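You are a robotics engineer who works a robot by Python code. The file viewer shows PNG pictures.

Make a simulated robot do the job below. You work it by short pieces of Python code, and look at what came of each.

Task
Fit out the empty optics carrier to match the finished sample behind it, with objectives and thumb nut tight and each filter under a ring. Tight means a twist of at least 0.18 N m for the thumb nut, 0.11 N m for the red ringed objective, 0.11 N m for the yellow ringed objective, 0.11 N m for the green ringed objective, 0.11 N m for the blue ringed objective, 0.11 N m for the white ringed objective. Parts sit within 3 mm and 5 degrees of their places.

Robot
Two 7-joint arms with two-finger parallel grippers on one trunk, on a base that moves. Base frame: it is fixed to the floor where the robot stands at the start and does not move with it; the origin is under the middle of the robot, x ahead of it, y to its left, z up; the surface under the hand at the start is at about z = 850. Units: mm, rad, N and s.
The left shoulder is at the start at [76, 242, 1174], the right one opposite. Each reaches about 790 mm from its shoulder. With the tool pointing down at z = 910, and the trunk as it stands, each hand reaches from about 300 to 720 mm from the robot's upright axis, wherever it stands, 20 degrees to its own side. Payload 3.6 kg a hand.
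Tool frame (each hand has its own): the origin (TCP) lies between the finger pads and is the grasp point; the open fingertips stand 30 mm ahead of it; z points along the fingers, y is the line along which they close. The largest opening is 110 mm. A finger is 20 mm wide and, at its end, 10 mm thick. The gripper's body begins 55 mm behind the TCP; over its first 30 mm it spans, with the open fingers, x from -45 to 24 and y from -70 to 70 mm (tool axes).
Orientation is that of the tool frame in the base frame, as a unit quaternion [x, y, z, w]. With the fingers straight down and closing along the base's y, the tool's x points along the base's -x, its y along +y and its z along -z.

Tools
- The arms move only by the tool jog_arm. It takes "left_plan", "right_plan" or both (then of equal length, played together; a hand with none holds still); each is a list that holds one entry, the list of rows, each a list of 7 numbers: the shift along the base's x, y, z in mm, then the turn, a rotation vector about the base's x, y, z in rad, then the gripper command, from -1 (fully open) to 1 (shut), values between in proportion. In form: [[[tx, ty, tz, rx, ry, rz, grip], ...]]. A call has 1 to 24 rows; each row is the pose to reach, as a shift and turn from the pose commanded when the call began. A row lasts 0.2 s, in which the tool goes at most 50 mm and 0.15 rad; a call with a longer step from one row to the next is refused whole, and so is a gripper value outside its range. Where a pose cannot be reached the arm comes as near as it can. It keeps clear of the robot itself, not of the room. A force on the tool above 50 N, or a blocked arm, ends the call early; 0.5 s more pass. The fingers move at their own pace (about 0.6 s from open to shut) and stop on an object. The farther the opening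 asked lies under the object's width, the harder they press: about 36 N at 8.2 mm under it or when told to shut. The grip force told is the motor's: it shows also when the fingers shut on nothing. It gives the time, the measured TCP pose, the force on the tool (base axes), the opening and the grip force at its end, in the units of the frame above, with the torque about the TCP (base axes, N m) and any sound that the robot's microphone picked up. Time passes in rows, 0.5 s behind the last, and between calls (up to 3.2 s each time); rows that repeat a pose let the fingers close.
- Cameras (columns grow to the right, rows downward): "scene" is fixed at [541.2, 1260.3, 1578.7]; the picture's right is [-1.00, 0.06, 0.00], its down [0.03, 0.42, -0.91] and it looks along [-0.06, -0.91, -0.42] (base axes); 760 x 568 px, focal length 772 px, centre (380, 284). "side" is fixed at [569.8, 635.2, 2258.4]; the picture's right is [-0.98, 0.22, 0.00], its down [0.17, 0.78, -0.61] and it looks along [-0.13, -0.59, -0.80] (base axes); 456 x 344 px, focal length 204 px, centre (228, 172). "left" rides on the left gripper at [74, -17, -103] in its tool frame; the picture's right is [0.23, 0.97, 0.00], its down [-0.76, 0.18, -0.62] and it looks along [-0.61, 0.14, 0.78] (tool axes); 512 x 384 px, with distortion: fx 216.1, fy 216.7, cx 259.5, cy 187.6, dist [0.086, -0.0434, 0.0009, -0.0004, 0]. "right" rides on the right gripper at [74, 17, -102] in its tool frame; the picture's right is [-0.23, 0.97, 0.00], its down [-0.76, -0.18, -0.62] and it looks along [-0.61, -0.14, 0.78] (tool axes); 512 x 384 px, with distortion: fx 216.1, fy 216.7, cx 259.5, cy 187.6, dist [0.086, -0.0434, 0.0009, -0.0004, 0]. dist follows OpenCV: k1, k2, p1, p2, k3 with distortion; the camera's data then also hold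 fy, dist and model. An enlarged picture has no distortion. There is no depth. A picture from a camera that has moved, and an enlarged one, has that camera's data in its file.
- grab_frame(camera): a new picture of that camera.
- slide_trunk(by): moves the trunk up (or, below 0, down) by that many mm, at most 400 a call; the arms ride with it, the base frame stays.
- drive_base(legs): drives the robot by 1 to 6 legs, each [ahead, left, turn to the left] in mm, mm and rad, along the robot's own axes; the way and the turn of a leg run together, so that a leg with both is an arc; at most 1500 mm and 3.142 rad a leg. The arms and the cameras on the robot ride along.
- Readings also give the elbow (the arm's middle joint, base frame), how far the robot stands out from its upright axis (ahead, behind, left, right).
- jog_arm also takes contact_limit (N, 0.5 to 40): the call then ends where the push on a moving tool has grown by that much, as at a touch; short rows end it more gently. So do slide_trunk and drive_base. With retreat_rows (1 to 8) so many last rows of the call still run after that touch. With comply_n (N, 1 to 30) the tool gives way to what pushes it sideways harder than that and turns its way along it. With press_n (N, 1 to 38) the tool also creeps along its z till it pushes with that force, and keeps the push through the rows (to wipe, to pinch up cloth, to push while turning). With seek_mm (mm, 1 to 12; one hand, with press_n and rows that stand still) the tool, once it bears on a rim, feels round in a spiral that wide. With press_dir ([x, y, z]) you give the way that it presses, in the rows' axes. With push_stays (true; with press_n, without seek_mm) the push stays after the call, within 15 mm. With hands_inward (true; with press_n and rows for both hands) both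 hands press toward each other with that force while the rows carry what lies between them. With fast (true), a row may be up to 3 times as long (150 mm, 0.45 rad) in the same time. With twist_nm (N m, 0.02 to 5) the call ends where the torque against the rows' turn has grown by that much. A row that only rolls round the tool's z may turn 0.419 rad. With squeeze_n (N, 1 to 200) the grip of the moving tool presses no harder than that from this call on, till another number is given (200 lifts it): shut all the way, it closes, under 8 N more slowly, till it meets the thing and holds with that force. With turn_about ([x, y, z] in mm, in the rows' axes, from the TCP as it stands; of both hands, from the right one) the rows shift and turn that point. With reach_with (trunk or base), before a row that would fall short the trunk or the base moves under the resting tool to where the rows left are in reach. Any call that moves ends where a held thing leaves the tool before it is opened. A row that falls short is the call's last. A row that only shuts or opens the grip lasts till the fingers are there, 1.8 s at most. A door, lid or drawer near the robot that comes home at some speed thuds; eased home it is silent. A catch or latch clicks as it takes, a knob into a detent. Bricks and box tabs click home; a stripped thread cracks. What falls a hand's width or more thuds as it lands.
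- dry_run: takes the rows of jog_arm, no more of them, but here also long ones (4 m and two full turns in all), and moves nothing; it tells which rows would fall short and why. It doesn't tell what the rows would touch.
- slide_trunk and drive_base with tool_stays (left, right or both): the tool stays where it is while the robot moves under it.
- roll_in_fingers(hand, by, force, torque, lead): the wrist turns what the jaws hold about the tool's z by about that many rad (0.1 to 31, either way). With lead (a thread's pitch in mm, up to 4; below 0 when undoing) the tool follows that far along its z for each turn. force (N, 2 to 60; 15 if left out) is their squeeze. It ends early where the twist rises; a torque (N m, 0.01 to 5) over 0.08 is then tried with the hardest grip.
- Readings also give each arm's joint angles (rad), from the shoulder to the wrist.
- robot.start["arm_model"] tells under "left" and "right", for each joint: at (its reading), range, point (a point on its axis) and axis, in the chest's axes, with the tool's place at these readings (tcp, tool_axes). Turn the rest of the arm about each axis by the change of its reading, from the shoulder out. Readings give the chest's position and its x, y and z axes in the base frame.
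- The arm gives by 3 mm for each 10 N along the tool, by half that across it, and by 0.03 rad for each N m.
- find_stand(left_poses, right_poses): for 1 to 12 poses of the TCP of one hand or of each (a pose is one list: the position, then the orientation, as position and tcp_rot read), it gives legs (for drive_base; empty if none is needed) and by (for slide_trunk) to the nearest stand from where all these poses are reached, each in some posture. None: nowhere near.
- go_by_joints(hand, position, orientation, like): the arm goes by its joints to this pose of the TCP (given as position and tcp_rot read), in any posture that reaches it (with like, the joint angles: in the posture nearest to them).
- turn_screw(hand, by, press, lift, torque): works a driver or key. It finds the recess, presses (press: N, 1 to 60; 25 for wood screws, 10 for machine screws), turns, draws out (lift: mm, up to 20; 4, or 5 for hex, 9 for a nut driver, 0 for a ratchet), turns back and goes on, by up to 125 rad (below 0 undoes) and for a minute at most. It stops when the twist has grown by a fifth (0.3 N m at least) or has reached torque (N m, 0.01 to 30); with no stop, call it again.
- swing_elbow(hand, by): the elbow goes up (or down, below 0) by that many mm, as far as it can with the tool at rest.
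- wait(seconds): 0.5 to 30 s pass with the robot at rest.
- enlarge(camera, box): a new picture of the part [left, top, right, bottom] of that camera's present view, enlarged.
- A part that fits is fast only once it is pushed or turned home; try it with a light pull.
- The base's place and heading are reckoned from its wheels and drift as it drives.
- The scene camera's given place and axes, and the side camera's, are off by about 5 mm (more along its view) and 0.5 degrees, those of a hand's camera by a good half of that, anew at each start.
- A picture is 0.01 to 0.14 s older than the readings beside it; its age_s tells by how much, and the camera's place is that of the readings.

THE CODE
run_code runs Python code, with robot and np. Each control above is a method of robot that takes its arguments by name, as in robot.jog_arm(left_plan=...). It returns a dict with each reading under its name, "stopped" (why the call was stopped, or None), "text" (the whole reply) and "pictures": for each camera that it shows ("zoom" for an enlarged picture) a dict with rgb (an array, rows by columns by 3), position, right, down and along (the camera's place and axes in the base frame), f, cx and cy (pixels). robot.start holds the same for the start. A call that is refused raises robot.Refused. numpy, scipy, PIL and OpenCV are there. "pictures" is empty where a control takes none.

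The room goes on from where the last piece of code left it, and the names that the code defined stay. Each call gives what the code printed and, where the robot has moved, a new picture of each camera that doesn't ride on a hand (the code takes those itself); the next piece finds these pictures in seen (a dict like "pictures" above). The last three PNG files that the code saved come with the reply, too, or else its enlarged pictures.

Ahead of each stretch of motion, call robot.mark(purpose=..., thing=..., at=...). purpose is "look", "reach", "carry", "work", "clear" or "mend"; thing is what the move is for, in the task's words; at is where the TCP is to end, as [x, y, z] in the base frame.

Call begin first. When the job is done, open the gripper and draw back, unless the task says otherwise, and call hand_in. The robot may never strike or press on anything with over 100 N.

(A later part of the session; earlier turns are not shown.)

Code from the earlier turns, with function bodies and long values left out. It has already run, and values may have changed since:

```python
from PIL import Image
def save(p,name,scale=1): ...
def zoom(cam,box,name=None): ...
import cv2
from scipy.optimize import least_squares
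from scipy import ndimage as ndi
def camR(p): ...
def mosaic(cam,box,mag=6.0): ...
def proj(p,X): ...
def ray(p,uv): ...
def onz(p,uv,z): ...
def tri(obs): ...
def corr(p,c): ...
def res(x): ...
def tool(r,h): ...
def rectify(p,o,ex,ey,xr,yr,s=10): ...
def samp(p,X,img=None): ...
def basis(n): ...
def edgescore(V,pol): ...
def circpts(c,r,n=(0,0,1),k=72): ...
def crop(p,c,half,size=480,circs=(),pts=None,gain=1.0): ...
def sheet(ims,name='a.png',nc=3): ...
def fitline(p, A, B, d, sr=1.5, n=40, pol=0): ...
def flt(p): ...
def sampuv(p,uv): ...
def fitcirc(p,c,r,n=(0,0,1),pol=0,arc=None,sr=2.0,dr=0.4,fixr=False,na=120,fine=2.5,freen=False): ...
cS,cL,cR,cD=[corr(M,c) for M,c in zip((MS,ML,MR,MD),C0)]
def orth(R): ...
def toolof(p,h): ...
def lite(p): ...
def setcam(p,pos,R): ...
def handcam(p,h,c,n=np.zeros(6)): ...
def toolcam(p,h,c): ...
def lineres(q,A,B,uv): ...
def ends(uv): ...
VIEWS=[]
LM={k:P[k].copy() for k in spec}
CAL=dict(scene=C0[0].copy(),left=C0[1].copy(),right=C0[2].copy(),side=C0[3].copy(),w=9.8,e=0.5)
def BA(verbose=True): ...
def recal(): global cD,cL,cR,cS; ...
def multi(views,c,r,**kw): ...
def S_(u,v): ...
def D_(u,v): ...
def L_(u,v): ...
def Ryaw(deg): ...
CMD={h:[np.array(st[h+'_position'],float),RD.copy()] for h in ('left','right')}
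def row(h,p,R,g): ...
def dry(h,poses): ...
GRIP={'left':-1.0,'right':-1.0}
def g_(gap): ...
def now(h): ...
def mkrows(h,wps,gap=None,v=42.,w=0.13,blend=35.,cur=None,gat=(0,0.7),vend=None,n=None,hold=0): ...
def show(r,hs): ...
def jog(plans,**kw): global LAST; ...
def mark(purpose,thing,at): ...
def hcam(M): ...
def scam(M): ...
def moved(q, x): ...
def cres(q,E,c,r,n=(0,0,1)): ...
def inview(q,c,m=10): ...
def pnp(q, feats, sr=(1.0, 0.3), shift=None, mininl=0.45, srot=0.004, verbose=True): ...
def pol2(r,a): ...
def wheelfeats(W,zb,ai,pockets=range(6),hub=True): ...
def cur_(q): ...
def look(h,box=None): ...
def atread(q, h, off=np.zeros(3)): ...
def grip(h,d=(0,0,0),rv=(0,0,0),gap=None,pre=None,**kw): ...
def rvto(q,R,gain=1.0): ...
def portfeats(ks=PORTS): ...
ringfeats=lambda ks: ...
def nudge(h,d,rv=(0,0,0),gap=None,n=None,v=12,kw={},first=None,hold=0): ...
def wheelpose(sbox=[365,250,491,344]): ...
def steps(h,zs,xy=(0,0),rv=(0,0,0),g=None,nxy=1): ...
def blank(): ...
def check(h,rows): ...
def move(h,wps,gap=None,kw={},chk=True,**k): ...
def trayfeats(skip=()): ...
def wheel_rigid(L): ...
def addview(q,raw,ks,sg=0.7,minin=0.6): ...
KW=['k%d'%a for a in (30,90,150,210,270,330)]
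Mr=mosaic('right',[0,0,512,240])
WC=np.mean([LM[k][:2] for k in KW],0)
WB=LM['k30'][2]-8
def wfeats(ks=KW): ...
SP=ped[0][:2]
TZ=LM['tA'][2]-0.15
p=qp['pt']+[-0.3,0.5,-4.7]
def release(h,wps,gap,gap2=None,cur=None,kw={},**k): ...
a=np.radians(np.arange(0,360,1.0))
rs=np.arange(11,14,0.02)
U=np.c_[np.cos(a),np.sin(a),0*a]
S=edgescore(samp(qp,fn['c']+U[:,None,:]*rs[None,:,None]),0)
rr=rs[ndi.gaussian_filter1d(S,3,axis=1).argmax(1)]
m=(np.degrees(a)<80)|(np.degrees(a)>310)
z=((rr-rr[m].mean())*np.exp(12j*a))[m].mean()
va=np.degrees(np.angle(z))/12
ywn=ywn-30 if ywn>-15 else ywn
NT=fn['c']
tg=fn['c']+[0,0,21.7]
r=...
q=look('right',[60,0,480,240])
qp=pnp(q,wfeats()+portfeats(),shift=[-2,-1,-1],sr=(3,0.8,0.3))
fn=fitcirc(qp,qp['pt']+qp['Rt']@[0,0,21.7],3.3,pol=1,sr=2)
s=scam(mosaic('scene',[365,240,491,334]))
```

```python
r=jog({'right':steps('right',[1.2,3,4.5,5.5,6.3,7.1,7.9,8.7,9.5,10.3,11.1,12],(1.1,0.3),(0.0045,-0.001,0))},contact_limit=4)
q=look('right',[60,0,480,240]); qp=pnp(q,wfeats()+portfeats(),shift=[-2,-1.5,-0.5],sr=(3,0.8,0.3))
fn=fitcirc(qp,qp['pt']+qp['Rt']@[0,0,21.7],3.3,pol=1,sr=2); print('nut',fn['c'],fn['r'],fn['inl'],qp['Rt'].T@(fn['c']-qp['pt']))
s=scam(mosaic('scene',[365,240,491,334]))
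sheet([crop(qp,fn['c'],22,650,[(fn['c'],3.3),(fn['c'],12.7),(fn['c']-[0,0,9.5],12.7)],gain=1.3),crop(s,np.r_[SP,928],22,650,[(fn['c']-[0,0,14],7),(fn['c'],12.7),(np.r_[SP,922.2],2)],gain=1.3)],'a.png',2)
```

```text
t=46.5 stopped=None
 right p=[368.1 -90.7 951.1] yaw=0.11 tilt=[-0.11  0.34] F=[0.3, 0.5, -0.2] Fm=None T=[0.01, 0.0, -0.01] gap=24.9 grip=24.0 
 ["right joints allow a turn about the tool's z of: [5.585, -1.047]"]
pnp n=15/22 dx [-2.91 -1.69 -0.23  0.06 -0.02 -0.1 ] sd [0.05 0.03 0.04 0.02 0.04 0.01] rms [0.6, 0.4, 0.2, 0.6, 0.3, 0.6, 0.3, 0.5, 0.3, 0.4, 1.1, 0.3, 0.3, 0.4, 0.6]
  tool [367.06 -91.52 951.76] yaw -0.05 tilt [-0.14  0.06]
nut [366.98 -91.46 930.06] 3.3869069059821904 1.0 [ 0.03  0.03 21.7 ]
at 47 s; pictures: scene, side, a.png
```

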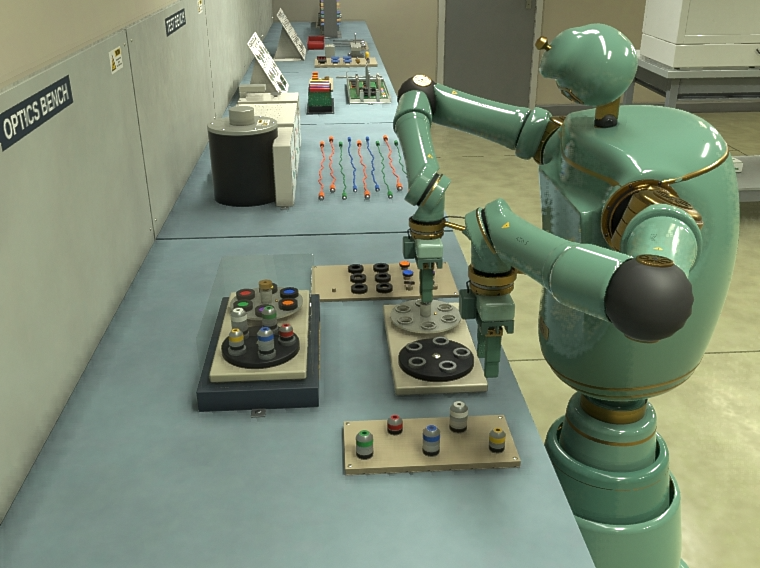

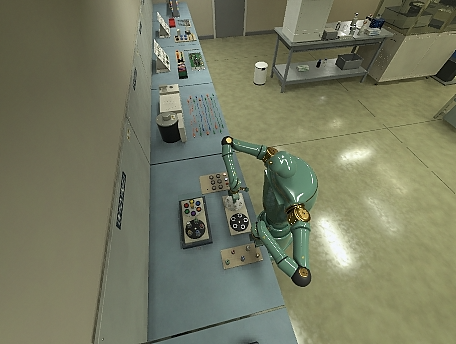

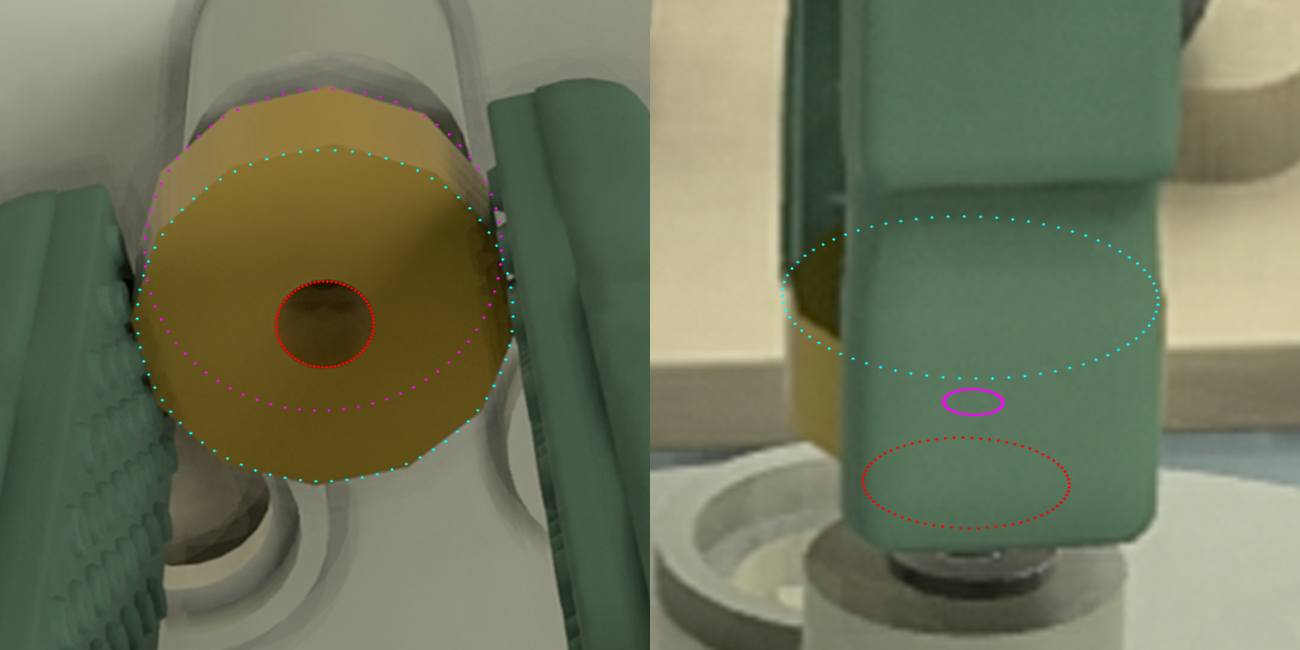

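```python
r=jog({'right':steps('right',np.arange(0.7,5.7,0.6),(-0.3,0.1))},contact_limit=4)
def nutlook():
    q=look('right',[60,0,480,240]); qp=pnp(q,wfeats()+portfeats(),shift=[-2,-1.5,-0.5],sr=(3,0.8,0.3))
    s=scam(mosaic('scene',[365,240,491,334]))
    return qp,s
qp,s=nutlook()
fn=fitcirc(qp,qp['pt']+qp['Rt']@[0,0,21.7],3.3,pol=1,sr=2); print('nut',fn['c'],fn['r'],fn['inl'],qp['Rt'].T@(fn['c']-qp['pt']))
sheet([crop(qp,fn['c'],22,650,gain=1.3),crop(s,np.r_[SP,922],22,650,gain=1.3)],'a.png',2)
```

```text
t=47.9 stopped=stopped in row 4 (right hand): the force on the tool changed by as much as was asked; the commanded pose now lies on the row's line, as far along as the tool got
 right p=[366.8 -90.9 950.6] yaw=-0.00 tilt=[0.   0.23] F=[1.1, -1.0, -1.3] Fm=None T=[0.06, -0.07, -0.01] gap=24.9 grip=23.4 
 ["right joints allow a turn about the tool's z of: [5.585, -1.047]", "stopped in row 4 (right hand): the force on the tool changed by as much as was asked; the commanded pose now lies on the row's line, as far along as the tool got"]
pnp n=13/22 dx [-1.42 -1.91 -1.4   0.16 -0.03 -0.09] sd [0.05 0.04 0.04 0.02 0.05 0.01] rms [0.4, 0.2, 0.6, 0.3, 0.6, 0.3, 0.4, 0.3, 0.7, 0.3, 0.3, 0.4, 0.6]
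  tool [367.03 -91.36 950.82] yaw -0.05 tilt [-0.03  0.16]
nut [366.93 -91.32 929.12] 3.36934958200006 1.0 [ 0.08 -0.02 21.7 ]
at 48 s; pictures: scene, side, a.png
```

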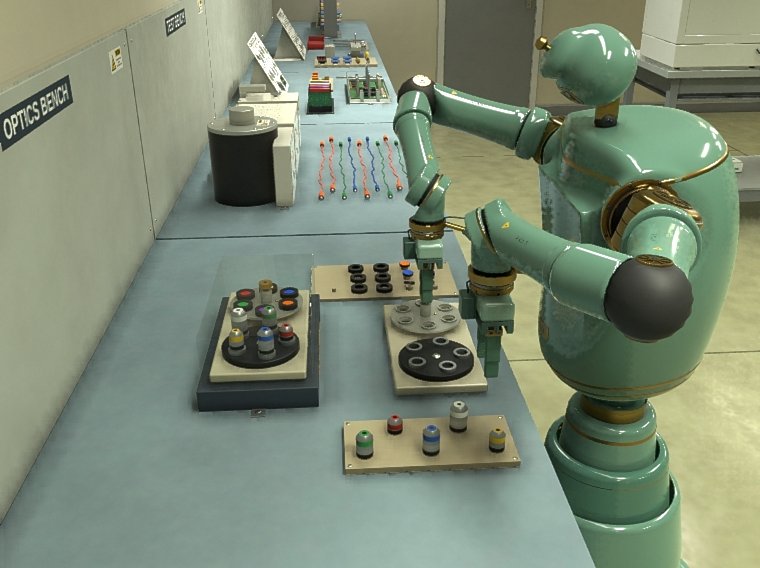

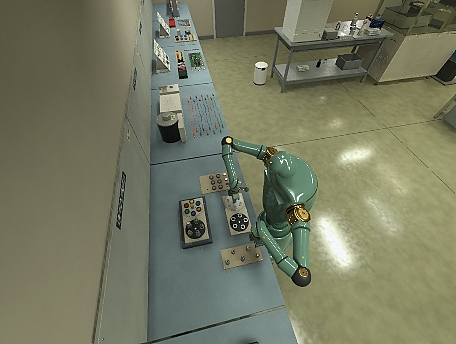

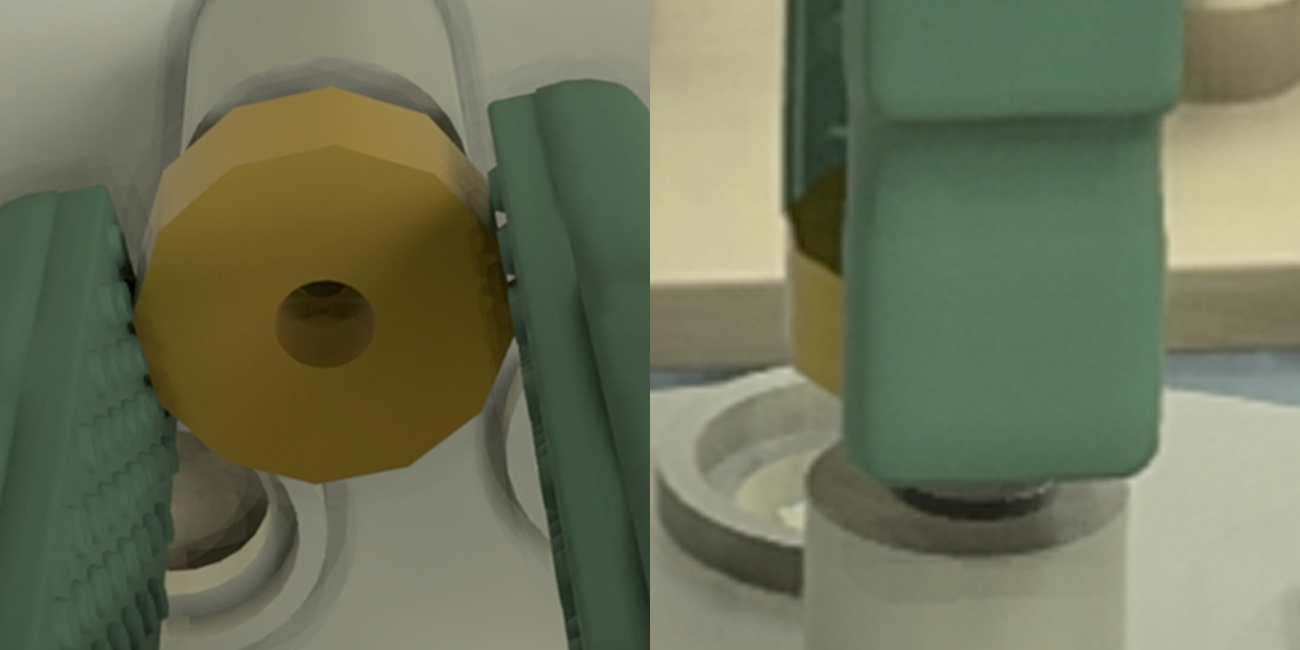

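```python
mark('work','thumb nut',[SP[0],SP[1],947.5])
r=robot.roll_in_fingers(hand='right',by=28,force=15,torque=0.25,lead=1.0); LAST=r; print(r['text'])
qp,s=nutlook()
fn=fitcirc(qp,np.r_[SP,926],3.3,pol=1,sr=2.5); print('nut',fn['c'],fn['r'],fn['inl'])
sheet([crop(qp,fn['c'],25,650,gain=1.3),crop(s,np.r_[SP,922],25,650,gain=1.3)],'a.png',2)
```

```text
time: 107.6
left_position: [317.1, 259.7, 1004.6]
left_tcp_rot: [0.0, 1.0, 0.0, -0.003]
left_wrist_force: [0.2, 0.0, 0.1]
left_mean force: [-0.14, -0.31, 0.21]
left_torque: [-0.01, 0.01, 0.0]
left_finger_gap: 47.3
left_grip_force: 0.1
left_joint angles: [2.058, 1.225, -1.861, 2.508, 2.229, -1.81, 1.831]
left_elbow: [204.9, 525.0, 1211.5]
right_position: [366.7, -91.2, 948.5]
right_tcp_rot: [-0.493, 0.87, -0.006, -0.001]
right_wrist_force: [-0.1, 0.4, -0.3]
right_mean force: [-0.48, -0.05, -0.46]
right_torque: [0.02, -0.03, 0.03]
right_finger_gap: 39.5
right_grip_force: 0.0
right_joint angles: [1.386, 0.525, -1.353, 2.176, -2.587, 2.229, 2.911]
right_elbow: [347.6, -373.1, 1090.9]
trunk travel left (down, up): [-293.0, 470.0]
robot x, y, heading: [0.7, 4.6, -0.0]
stands out: [427.0, 274.0, 589.0, 438.0]
chest position: [55.8, 0.3, 1180.2]
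chest axes: [[0.9881, 0.0, -0.1539], [0.0, 1.0, -0.0001], [0.1539, 0.0001, 0.9881]]
fingers rolled: 20.944
strokes: 7
pnp n=14/22 dx [-2.22 -2.43 -0.47  0.11  0.03 -0.09] sd [0.06 0.04 0.05 0.03 0.05 0.01] rms [0.3, 0.3, 0.5, 0.4, 0.3, 0.3, 0.5, 0.3, 0.6, 0.3, 0.4, 0.3, 0.5, 0.5]
  tool [366.39 -92.42 949.75] yaw 59.09 tilt [ 0.21 -0.64]
nut [366.74 -91.19 926.  ] 3.359170315094071 0.8333333333333334
at 108 s; pictures: scene, side, a.png
```

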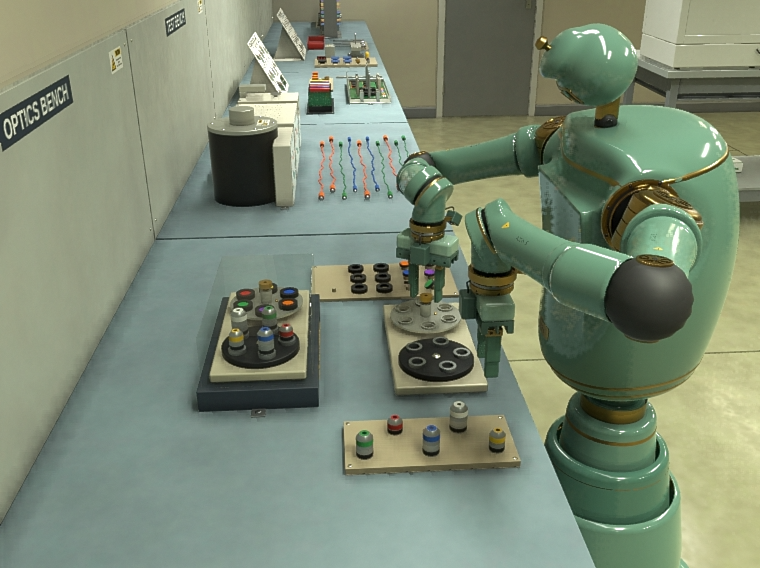

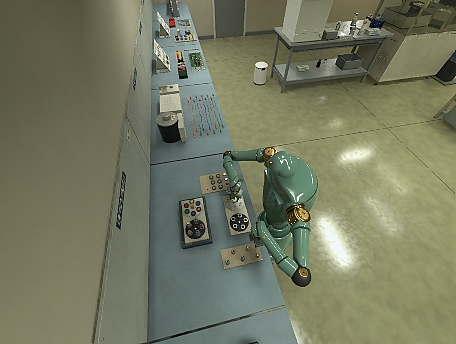

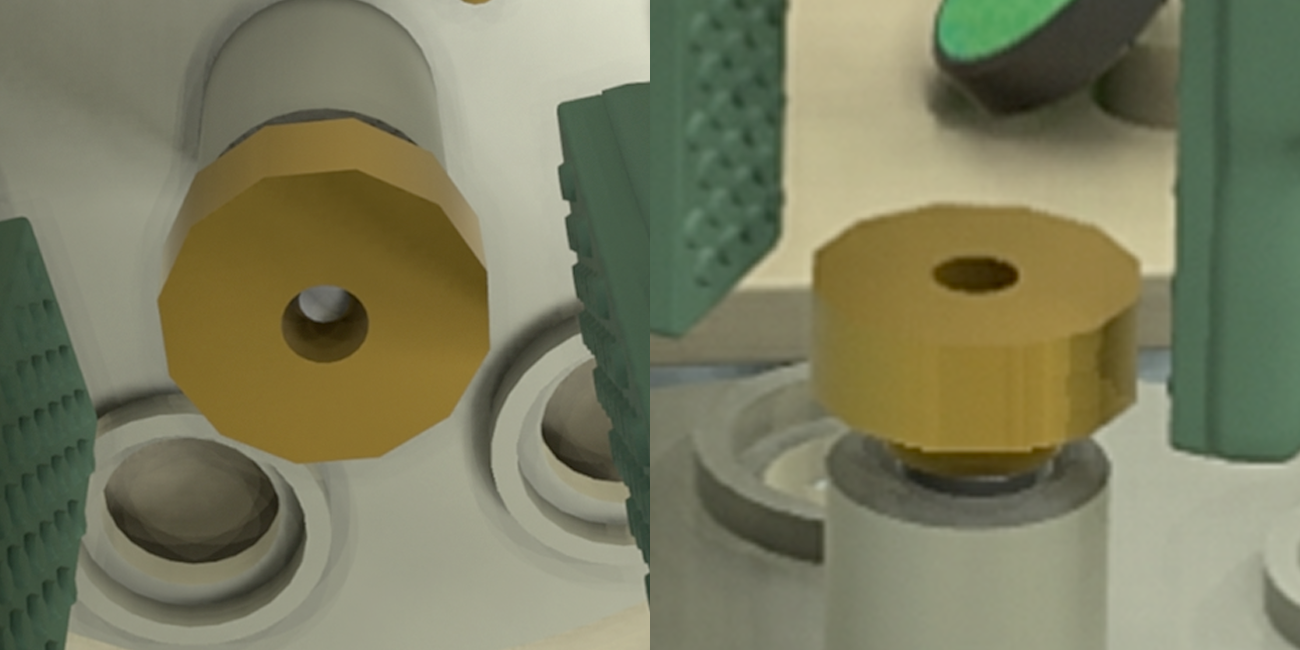

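```python
print(r['stopped'],[k for k in r if not k.startswith(('left','right'))])
print(multi([s,qp],np.r_[SP,926],3.3,pol=1,sr=1.5))
X,e=tri([(cS,S_(318,178)),(cD,D_(171,313))]); sn=multi([cS,cD],X,3.2,pol=1,sr=1); print('sample nut',sn[0], 'sample ring',multi([cS,cD],np.array([634.2,-115.6,934.2]),18.4,sr=2.5)[0])
fh=fitcirc(s,np.r_[WC,WB+30],10.97,sr=0.7,arc=[(0,180)]); print('hub top',fh['c'])
blank()
```

```text
None ['stopped', 'text', 'time', 'trunk travel left (down, up)', 'robot x, y, heading', 'stands out', 'chest position', 'chest axes', 'fingers rolled', 'strokes', 'pictures']
(array([366.64, -91.31, 926.28]), array([3.26, 3.35]), array([0.01, 0.01]), [1.0, 0.84])
sample nut [676.64 -91.09 965.96] sample ring [ 634.22 -115.7   933.98]
hub top [367.02 -90.7  910.24]
at 108 s; pictures: n.png
```

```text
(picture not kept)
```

```python
r=robot.roll_in_fingers(hand='right',by=9,force=15,torque=0.25,lead=1.0); LAST=r; show(r,['right']); print(r['right_joint angles'])
qp,s=nutlook()
print(multi([s,qp],np.r_[SP,926],3.3,pol=1,sr=1.5))
sheet([crop(qp,np.r_[SP,926],25,650,gain=1.3),crop(s,np.r_[SP,922],25,650,gain=1.3)],'a.png',2)
```

```text
t=145.2 stopped=None
 right p=[366.6 -89.2 949.2] yaw=83.19 tilt=[-0.43 -0.38] F=[0.5, 0.1, -0.1] Fm=[-0.22, 0.21, -0.44] T=[0.02, -0.04, 0.05] gap=36.8 grip=0.0 
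 ['fingers rolled: 9.006', 'strokes: 4']
[1.447, 0.527, -1.414, 2.166, -2.496, 2.14, 2.555]
pnp n=11/22 dx [-0.23 -2.57 -0.97  0.03  0.1  -0.09] sd [0.07 0.06 0.05 0.06 0.06 0.02] rms [0.4, 0.3, 0.2, 0.4, 0.5, 0.5, 0.3, 0.5, 0.3, 0.5, 0.3]
  tool [366.73 -90.32 949.9 ] yaw 83.17 tilt [-0.31 -0.55]
(array([366.68, -91.34, 925.53]), array([3.26, 3.34]), array([0.04, 0.04]), [1.0, 0.83])
at 145 s; pictures: scene, side, a.png
```

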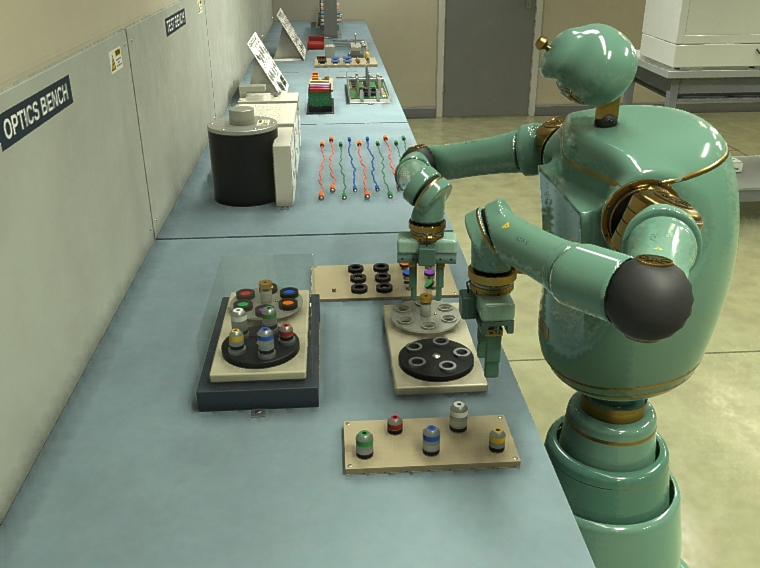

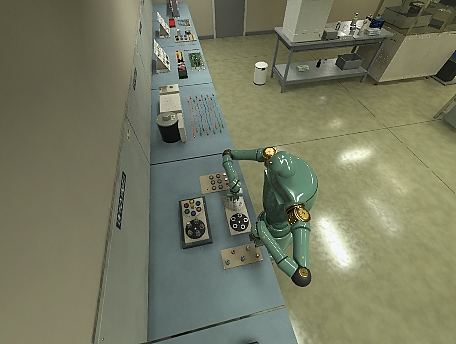

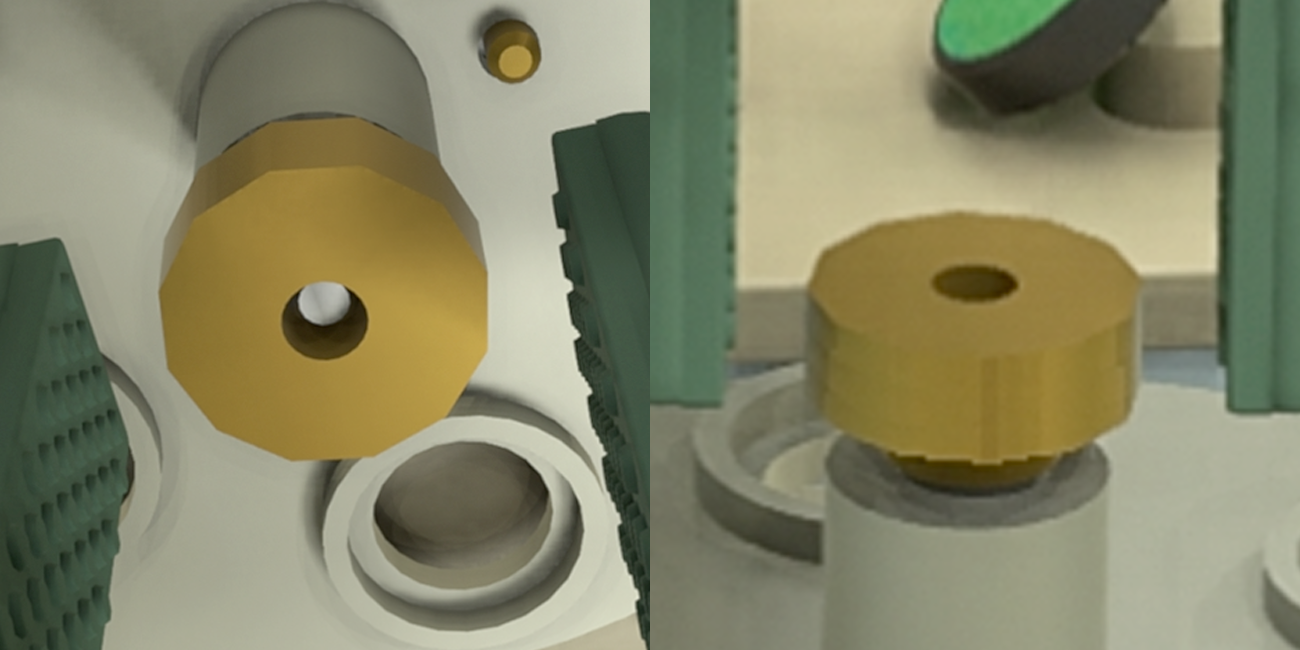

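```python
def tiltfix(q,gain=0.7):
    t=q['Rt'][:2,2]; return gain*np.array([-t[1],t[0],0.0])
r=nudge('right',np.r_[SP-qp['pt'][:2],-2.6],tiltfix(qp))
r=robot.roll_in_fingers(hand='right',by=6,force=28,torque=0.25,lead=1.0); LAST=r; show(r,['right']); print(r['right_joint angles'])
qp,s=nutlook()
print(multi([s,qp],np.r_[SP,926],3.3,pol=1,sr=1.5))
sheet([crop(qp,np.r_[SP,926],25,650,gain=1.3),crop(s,np.r_[SP,922],25,650,gain=1.3)],'a.png',2)
```

```text
t=146.1 stopped=None
 right p=[367.6 -89.7 947.7] yaw=83.19 tilt=[-0.49 -0.13] F=[0.7, 0.4, 1.9] Fm=None T=[0.02, -0.05, 0.04] gap=24.7 grip=23.6 
 ["right joints allow a turn about the tool's z of: [0.698, -5.934]"]
t=165.7 stopped=the twist at the wrist rose to the torque asked for
 right p=[368.2 -89.4 947.8] yaw=-88.70 tilt=[-0.48 -0.17] F=[0.5, -0.8, 0.2] Fm=[-0.27, 0.08, 0.21] T=[-0.02, 0.01, 0.01] gap=38.2 grip=0.0 
 ['fingers rolled: 0.785', 'strokes: 2', 'stopped: the twist at the wrist rose to the torque asked for']
[1.866, 0.51, -1.857, 2.166, -2.047, 1.58, -0.419]
pnp n=10/22 dx [ 0.39 -0.39 -0.28 -0.09 -0.12 -0.07] sd [0.07 0.06 0.05 0.06 0.06 0.02] rms [0.5, 0.3, 0.6, 0.4, 0.4, 0.3, 0.3, 0.4, 0.5, 0.4]
  tool [367.19 -90.6  948.26] yaw -88.84 tilt [-0.56 -0.2 ]
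(array([366.69, -91.36, 925.53]), array([3.27, 3.34]), array([0.02, 0.02]), [1.0, 0.86])
at 166 s; pictures: scene, side, a.png
```

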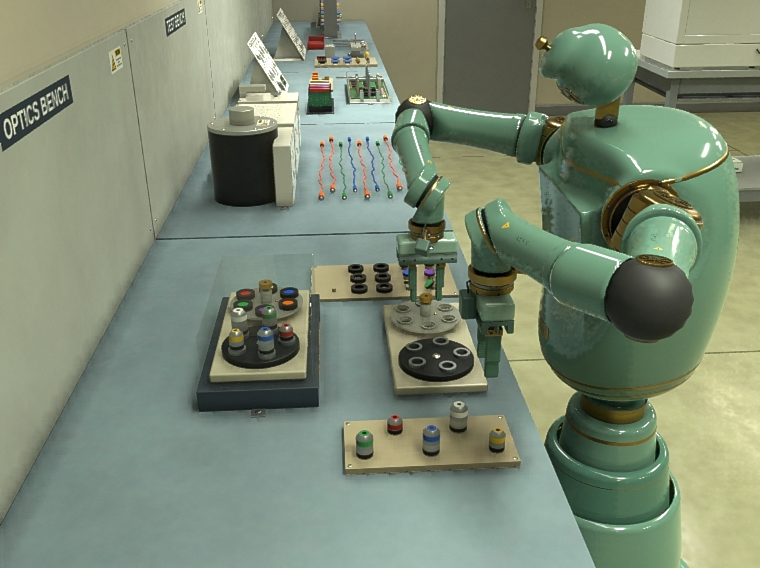

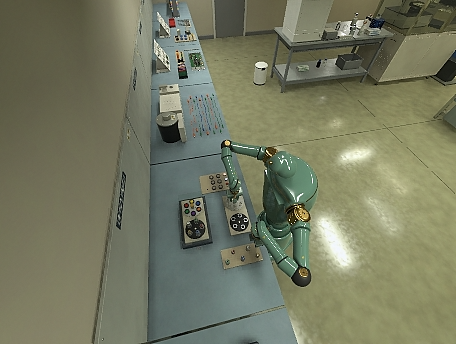

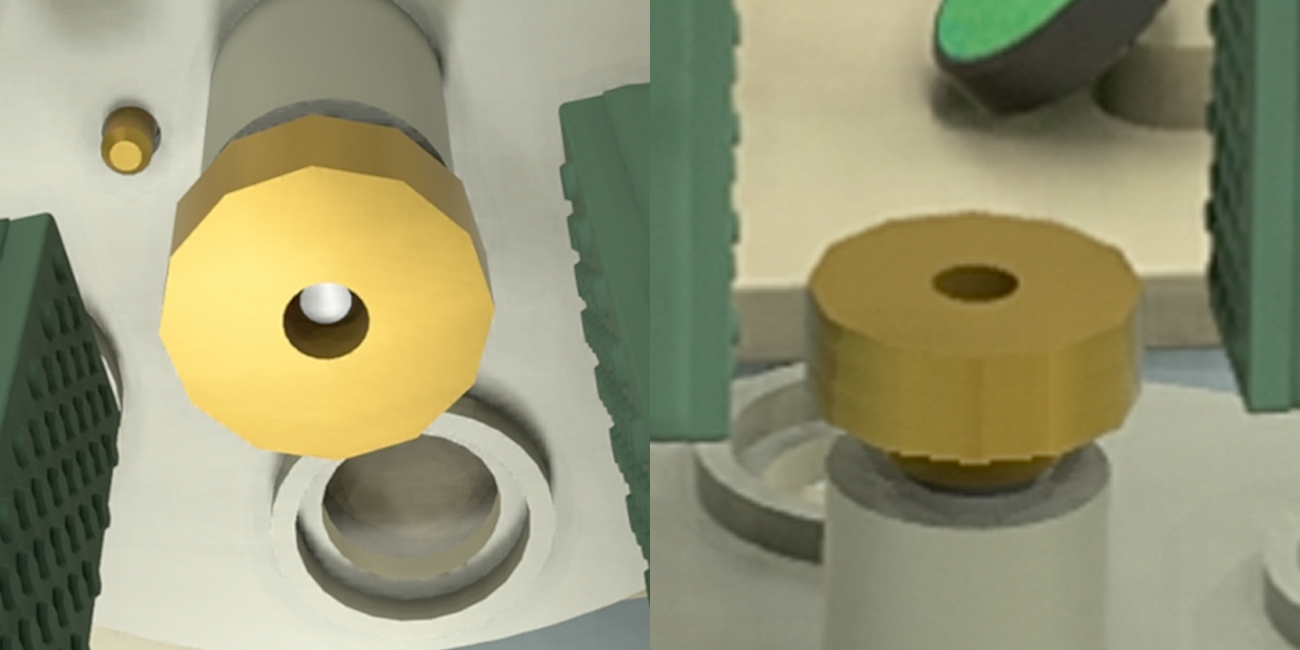

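```python
GRIP['right']=g_(LAST['right_finger_gap'])
s=scam(mosaic('scene',[365,200,491,334]))
im=rectify(s,qp['pt']+qp['Rt']@[10.5,0,0],qp['Rt'][:,1],qp['Rt'][:,2],(-60,60),(-70,40),7).copy()
for y in range(-60,61,10): cv2.line(im,(int((y+60)*7),0),(int((y+60)*7),769),(255,0,0) if y==0 else (255,255,0),1)
for z in range(-70,41,10): cv2.line(im,(0,int((z+70)*7)),(839,int((z+70)*7)),(255,0,0) if z==0 else (255,255,0),1)
Image.fromarray(im).save('a.png')
q4=handcam(Mr,'right',CAL['right'],VIEWS[4]['n']); flt(q4)
Xr,e=tri([(cR,L_(396,120)),(cD,D_(445,146)),(q4,(np.array([86,553])+.5)/.55+np.array([Mr['cx']-qp['cx'],Mr['cy']-qp['cy']]))]); print(Xr,e)
Xg,e=tri([(cS,S_(1007,186)),(cD,D_(487,149))]); print(Xg,e)
sheet([crop(v,X,22,330) for X in (Xr,Xg) for v in (cS,cR,cD,q4)],'b.png',4)
```

```text
[ 379.6  -282.11  868.25] [0.049881085350792526, 0.6847368708190824, 0.6951699950853234]
[ 338.31 -268.28  868.17] [0.6270509946745738, 0.6270509946744866]
at 166 s; pictures: a.png, b.png
```

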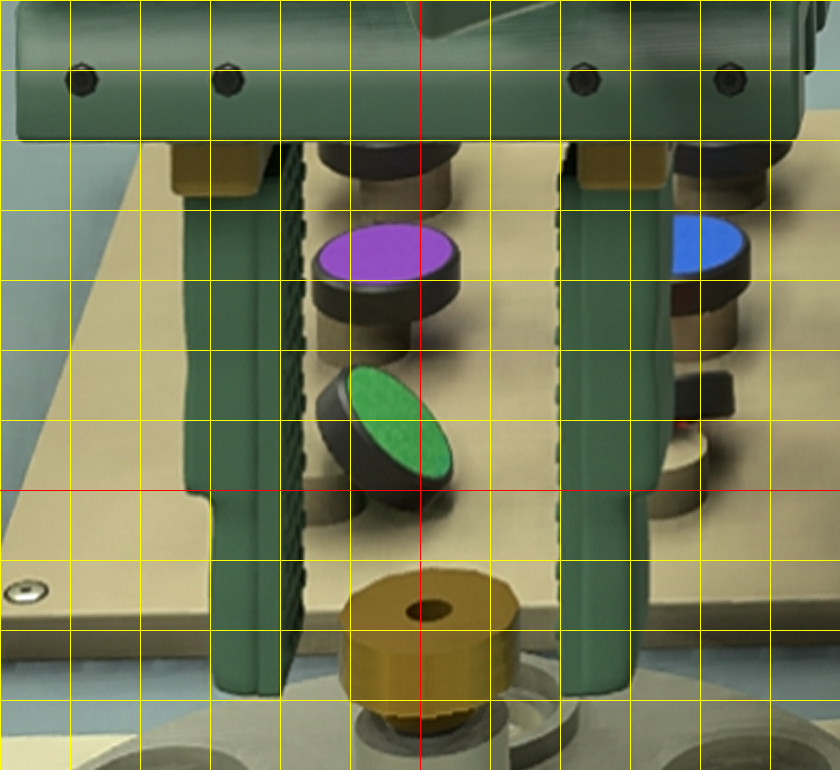

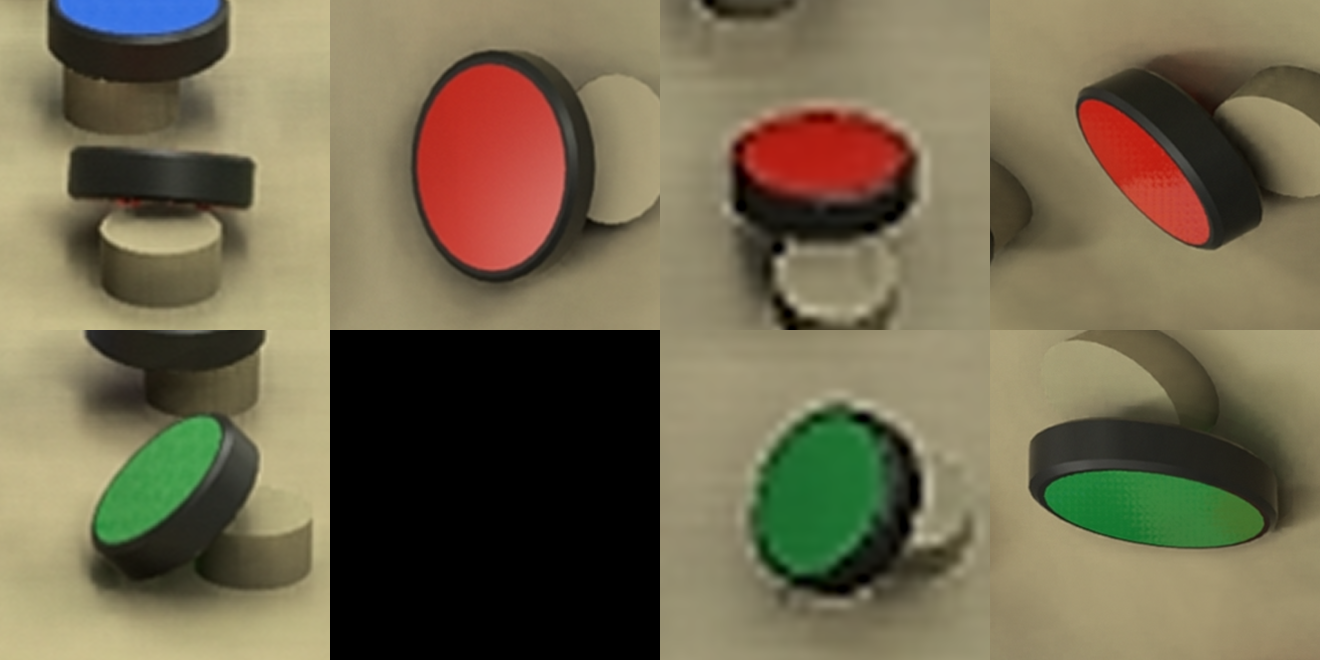

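```python
def blobedge(v,X,half,test):
    uv=proj(v,X); k=v['f']/((X-v['position'])@camR(v)[2]); h=int(half*k); x0,y0=int(uv[0])-h,int(uv[1])-h
    yy,xx=np.mgrid[0:4*h,0:4*h]; G=np.stack([x0+xx/2+.25,y0+yy/2+.25],-1); im=sampuv(v,G)
    sc=test(im); lab,n=ndi.label(sc>0.5*np.percentile(sc[2*h-3:2*h+3,2*h-3:2*h+3],50)); m=ndi.binary_fill_holes(lab==lab[2*h,2*h])
    c=max(cv2.findContours(m.astype(np.uint8),cv2.RETR_EXTERNAL,cv2.CHAIN_APPROX_NONE)[0],key=len)[:,0]
    return G[c[:,1],c[:,0]][::max(1,len(c)//80)]
isred=lambda im:im[...,0]-(im[...,1]+im[...,2])/2-25
isgreen=lambda im:im[...,1]-(im[...,0]+im[...,2])/2-12
def fitdisc(vs,X,n0,test,r0=10.95):
    Es=[blobedge(v,X,16,test) for v in vs]
    def nn(x): n=np.array([x[3],x[4],1.]); return n/np.linalg.norm(n)
    o=least_squares(lambda x:np.concatenate([cres(v,E,x[:3],x[5],nn(x)) for v,E in zip(vs,Es)]+[[(x[5]-r0)*10]]),np.r_[X,n0[0]/n0[2],n0[1]/n0[2],r0],loss='soft_l1',f_scale=0.7)
    n=nn(o.x); print(o.x[:3],'n',n,'tilt %.1f az %.1f r %.2f rms %.2f'%(np.degrees(np.arccos(n[2])),np.degrees(np.arctan2(n[1],n[0])),o.x[5],np.sqrt(np.mean(o.fun**2))))
    return o.x[:3],n
FR=fitdisc([cR,cD,q4],Xr,[0,-0.45,0.9],isred); FG=fitdisc([cS,cD,q4],Xg,[0.6,0,0.8],isgreen)
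sheet([crop(v,F[0],20,330,[(F[0],10.95,F[1]),(F[0]-F[1]*1,12.5,F[1]),(F[0]-F[1]*6,12.5,F[1])]) for F in (FR,FG) for v in (cS,cR,cD,q4)],'b.png',4)
for k in ('fo','fy','fb','fp','r1','r2','r3','r4','r5','r6'): print(k,LM[k])
CMD['right']=list(now('right'))
for k,t in (('fo','k150'),('fy','k270'),('fb','k210'),('fp','k90')):
    print(k,dry('right',[(now('right')[0]+[0,0,30],-89),(LM[k]+[0,0,90],-89),(LM[k]+[0,0,25],-89),(LM[k]+[0,0,90],-89),(LM[t]+[0,0,90],-89),(LM[t]+[0,0,30],-89)]))
```

```text
[ 379.83 -282.85  869.73] n [-0.1  -0.44  0.89] tilt 26.9 az -102.6 r 10.90 rms 0.33
[ 339.54 -266.49  871.35] n [0.67 0.01 0.74] tilt 42.2 az 0.9 r 10.87 rms 0.24
fo [ 381.64 -376.37  873.29]
fy [ 323.69 -378.46  873.31]
fb [ 379.09 -324.47  873.3 ]
fp [ 330.26 -322.98  873.31]
r1 [ 495.63 -374.28  867.84]
r2 [ 436.65 -376.28  867.84]
r3 [ 491.66 -321.27  867.84]
r4 [ 436.54 -319.77  867.83]
r5 [ 491.64 -266.3   867.83]
r6 [ 436.65 -266.32  867.82]
fo every row is in reach
fy every row is in reach
fb every row is in reach
fp every row is in reach
at 166 s; pictures: scene, side, b.png
```

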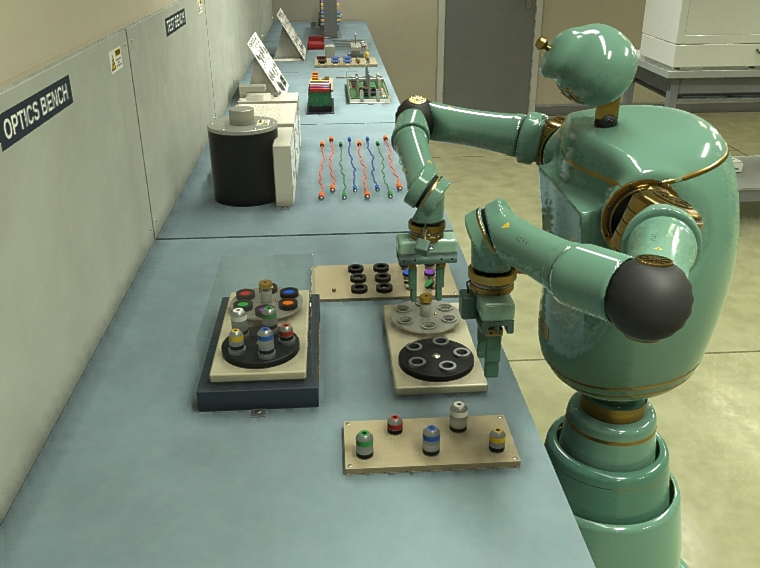

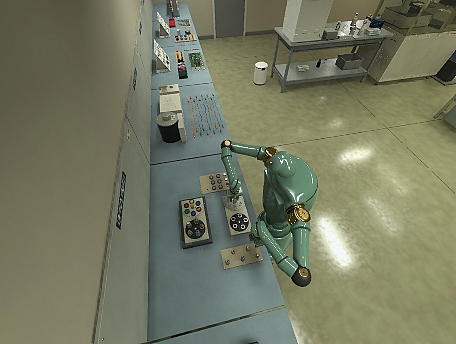

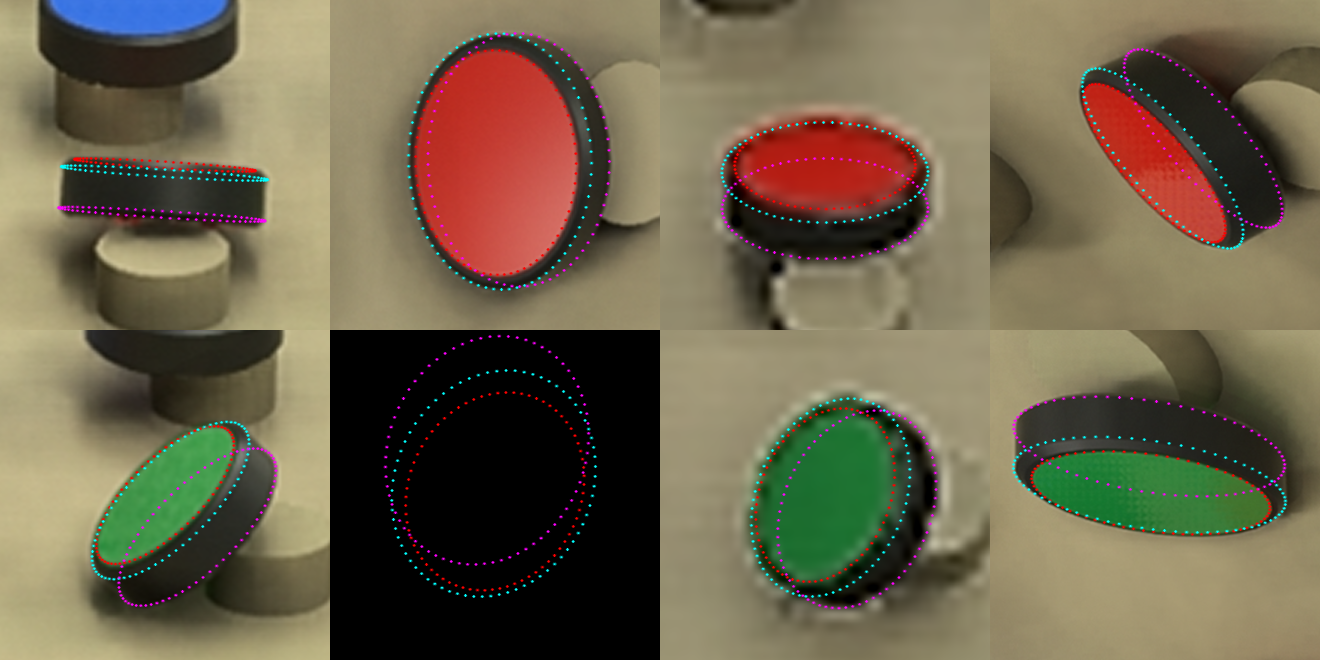

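```python
def chroma(q):
    if 'chr' not in q:
        f=flt(q); c=f.max(2)-f.min(2); q['chr']=np.repeat(c[...,None],3,2)
    v=dict(q); v['flt']=q['chr']; return v
_fitcirc=fitcirc
def fitcirc(p,c,r,chr=False,**kw):
    return _fitcirc(chroma(p) if chr else p,c,r,**kw)
TRAY=['r1','r2','r3','r4','r5','r6','fo','fy','fb','fp']
def trayfeats():
    F=[]
    for k in TRAY:
        if k[0]=='r': F+=[(LM[k],18.38,dict()),(LM[k],10.42,dict())]
        else: F.append((LM[k],10.9,dict(pol=-1,chr=True)))
    for k in ('tA','tB','tC','tD'): F.append((LM[k],3.62,dict(pol=1)))
    return F
def locate(h,feats,guess,box=[30,0,490,240],sr=(3,0.8,0.3),**kw):
    q=look(h,box); chroma(q); cd=q['pt'].copy()
    qp=pnp(q,feats,shift=np.asarray(guess)-q['pt'],sr=sr,**kw); print('  off target',qp['pt']-guess); return qp
YF=-90
def arc(p0,p1,up0,up1,y0=None,y1=None):
    return [(np.r_[p0[:2],up0],y0),(np.r_[p1[:2],up1],y1),(p1,y1)]
FD=3.8
k='fp'; tg=LM[k]+[0,0,30-FD]
mark('reach','purple filter',tg)
r=move('right',arc(qp['pt'],tg,990,965,YF,YF),gap=36,cur=cur_(qp),blend=[22,40])
qp=locate('right',trayfeats(),tg)
f=fitcirc(qp,LM[k],10.9,pol=-1,chr=True,sr=2); print(f['c']-LM[k],f['r'],f['inl'])
save(qp,'a.png',0.5)
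```

```text
t=168.2 stopped=None
 right p=[ 330.7 -322.4  900.1] yaw=-90.00 tilt=[0.08 0.08] F=[0.1, -0.5, 0.2] Fm=None T=[-0.04, 0.01, 0.01] gap=36.6 grip=0.1 
 ["right joints allow a turn about the tool's z of: [4.014, -2.094]"]
pnp n=9/20 dx [ 0.61 -0.12  0.34 -0.11  0.05 -0.05] sd [0.03 0.03 0.04 0.03 0.03 0.01] rms [0.5, 0.4, 0.6, 0.4, 1.0, 0.8, 1.0, 0.6, 0.4]
  tool [ 330.19 -323.83  899.37] yaw -90.00 tilt [-0.05  0.09]
  off target [-0.06 -0.85 -0.13]
[-0.02 -0.05  0.  ] 10.954176559335329 0.75
at 168 s; pictures: scene, side, a.png
```

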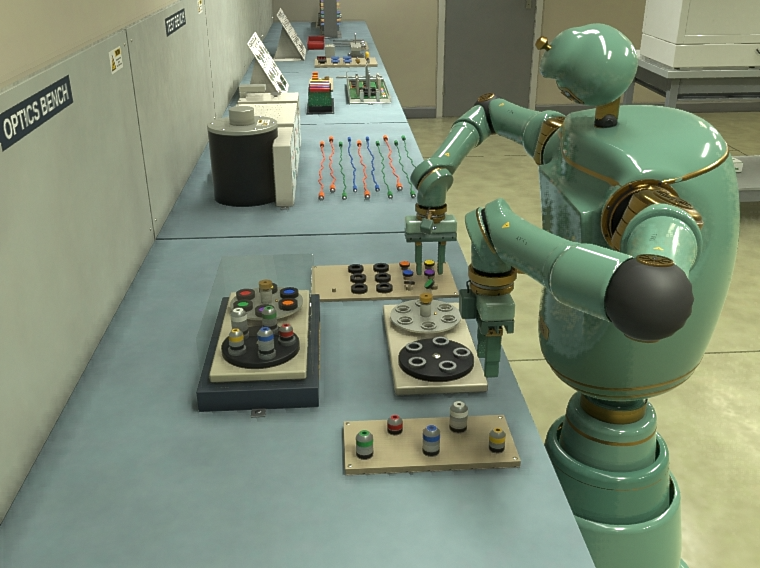

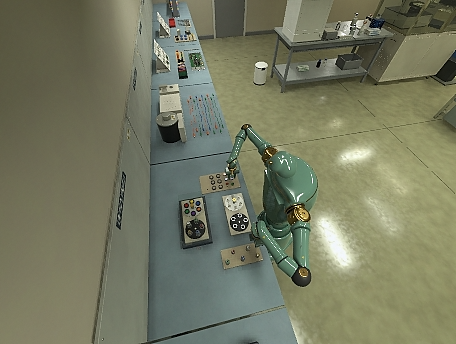

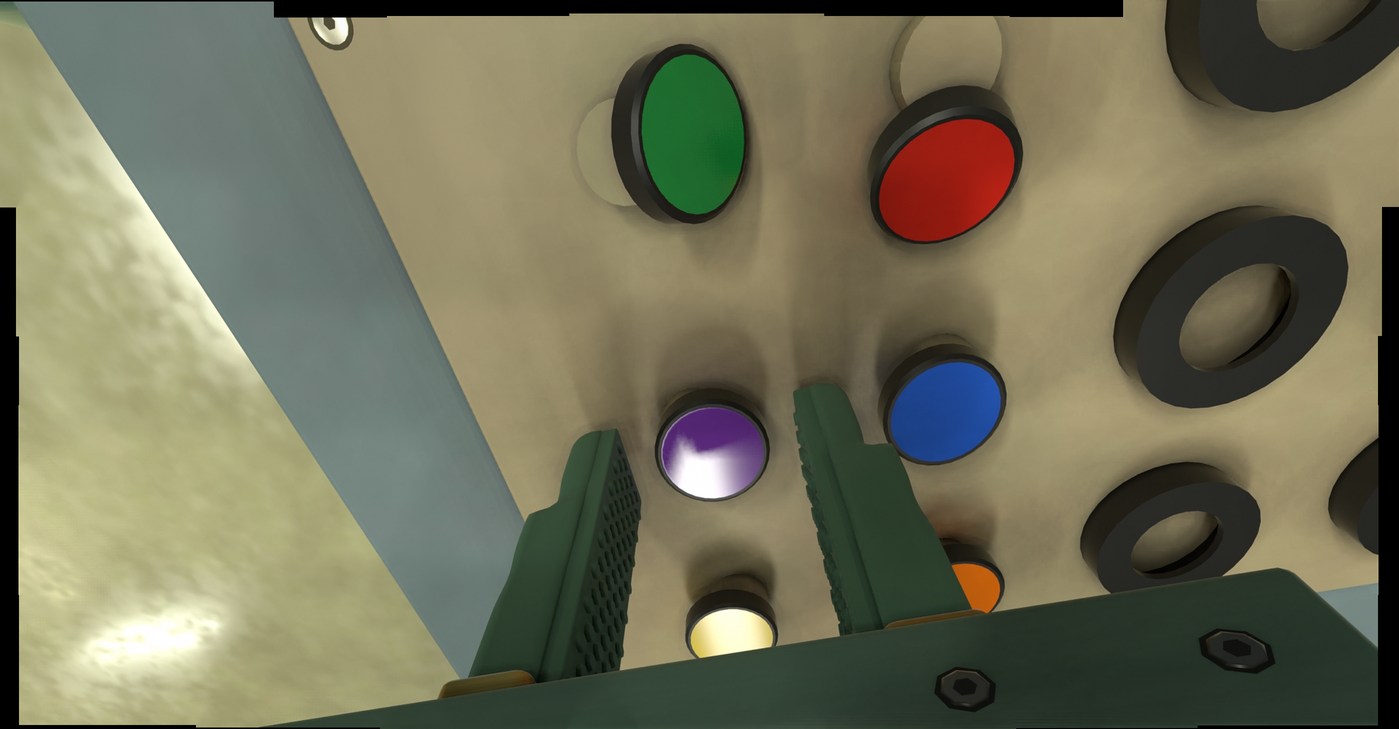

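```python
def chroma(q):
    if 'chr' not in q: q['chr']=np.repeat(flt(q).max(2)[...,None],3,2)
    v=dict(q); v['flt']=q['chr']; return v
q5=qp
FR=fitdisc([cR,q5,q4],FR[0],FR[1],isred); FG=fitdisc([cS,q5,q4],FG[0],FG[1],isgreen)
POCK=list(KW)
def carrierfeats():
    return wfeats(POCK)+portfeats()+[(np.r_[SP,925.53],3.33,dict(pol=1))]+[(c,rr,kw) for c,rr,kw in PLACED]
PLACED=[]
def heldfilter(qp,zt):
    c0=qp['pt']+qp['Rt']@[0,0,zt]
    f=fitcirc(qp,c0,10.92,n=-qp['Rt'][:,2],pol=-1,chr=True,sr=2,dr=0.1,arc=None)
    return f
def carry_to(tg,dest,yaw0,yaw1,R0,up0=960,up1=975,v=42):
    return move('right',[(np.r_[tg[:2],up0],R0),(np.r_[dest[:2],up1],yaw1),(dest,yaw1)],cur=(tg,R0),blend=[40,35],v=v)
tg=f['c']+[0,0,30-FD]
r=grip('right',tg-qp['pt'],squeeze_n=12); assert 22<r['right_finger_gap']<26
TRAY.remove('fp'); pk='k90'
dest=LM[pk]+[0,0,30+(7-FD)+3.5]
mark('carry','purple filter',LM[pk]+[0,0,30.3])
r=carry_to(tg,dest,YF,YF,Ryaw(YF))
def placelook(pk,dest,zt=30-FD):
    F=[x for x in carrierfeats() if np.linalg.norm(x[0][:2]-LM[pk][:2])>1]
    qp=locate('right',F,dest); f=heldfilter(qp,zt); s=scam(mosaic('scene',[365,255,491,349]))
    fs=fitcirc(s,f['c'],10.92,pol=-1,chr=True,sr=1.5,dr=0)
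    print('held',f['c'],'r %.2f inl %.2f'%(f['r'],f['inl']),'in tool',qp['Rt'].T@(f['c']-qp['pt']),'| scene',fs['c'],round(fs['inl'],2),'| to pocket',LM[pk]-f['c'])
    sheet([crop(qp,f['c'],26,600,[(f['c'],10.92),(LM[pk],12.77)],gain=1.2),crop(s,f['c'],26,600,[(f['c'],10.92),(LM[pk],12.77)],gain=1.2)],'a.png',2)
    return qp,f,fs,s
qp,f,fs,s=placelook(pk,dest)
```

```text
[ 379.89 -282.75  869.84] n [-0.1  -0.44  0.89] tilt 26.7 az -103.0 r 10.95 rms 0.43
[ 339.58 -266.34  871.42] n [0.67 0.01 0.74] tilt 42.2 az 0.6 r 10.94 rms 0.29
t=169.9 stopped=None
 right p=[ 331.3 -321.8  899. ] yaw=-89.84 tilt=[-0.    0.16] F=[-1.2, -0.2, 2.6] Fm=None T=[0.01, 0.02, 0.01] gap=24.1 grip=9.7 
 ["right joints allow a turn about the tool's z of: [4.014, -2.094]"]
t=172.7 stopped=None
 right p=[368.6 -40.2 923.4] yaw=-89.84 tilt=[0.08 0.08] F=[0.6, -0.1, -0.6] Fm=None T=[-0.01, 0.03, 0.02] gap=24.1 grip=10.4 
 ["right joints allow a turn about the tool's z of: [3.84, -2.793]"]
pnp n=6/21 dx [-0.78 -0.68 -0.07 -0.25 -0.12 -0.12] sd [0.04 0.05 0.05 0.08 0.05 0.02] rms [0.4, 0.3, 0.5, 0.7, 0.4, 0.4]
  tool [367.96 -41.35 923.09] yaw -89.90 tilt [-0.02 -0.12]
  off target [ 1.11  0.67 -1.84]
held [367.9  -41.93 896.89] r 10.99 inl 1.00 in tool [-0.52 -0.05 26.2 ] | scene [367.97 -41.85 896.89] 0.91 | to pocket [-1.05 -0.1  -8.66]
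at 173 s; pictures: scene, side, a.png
```

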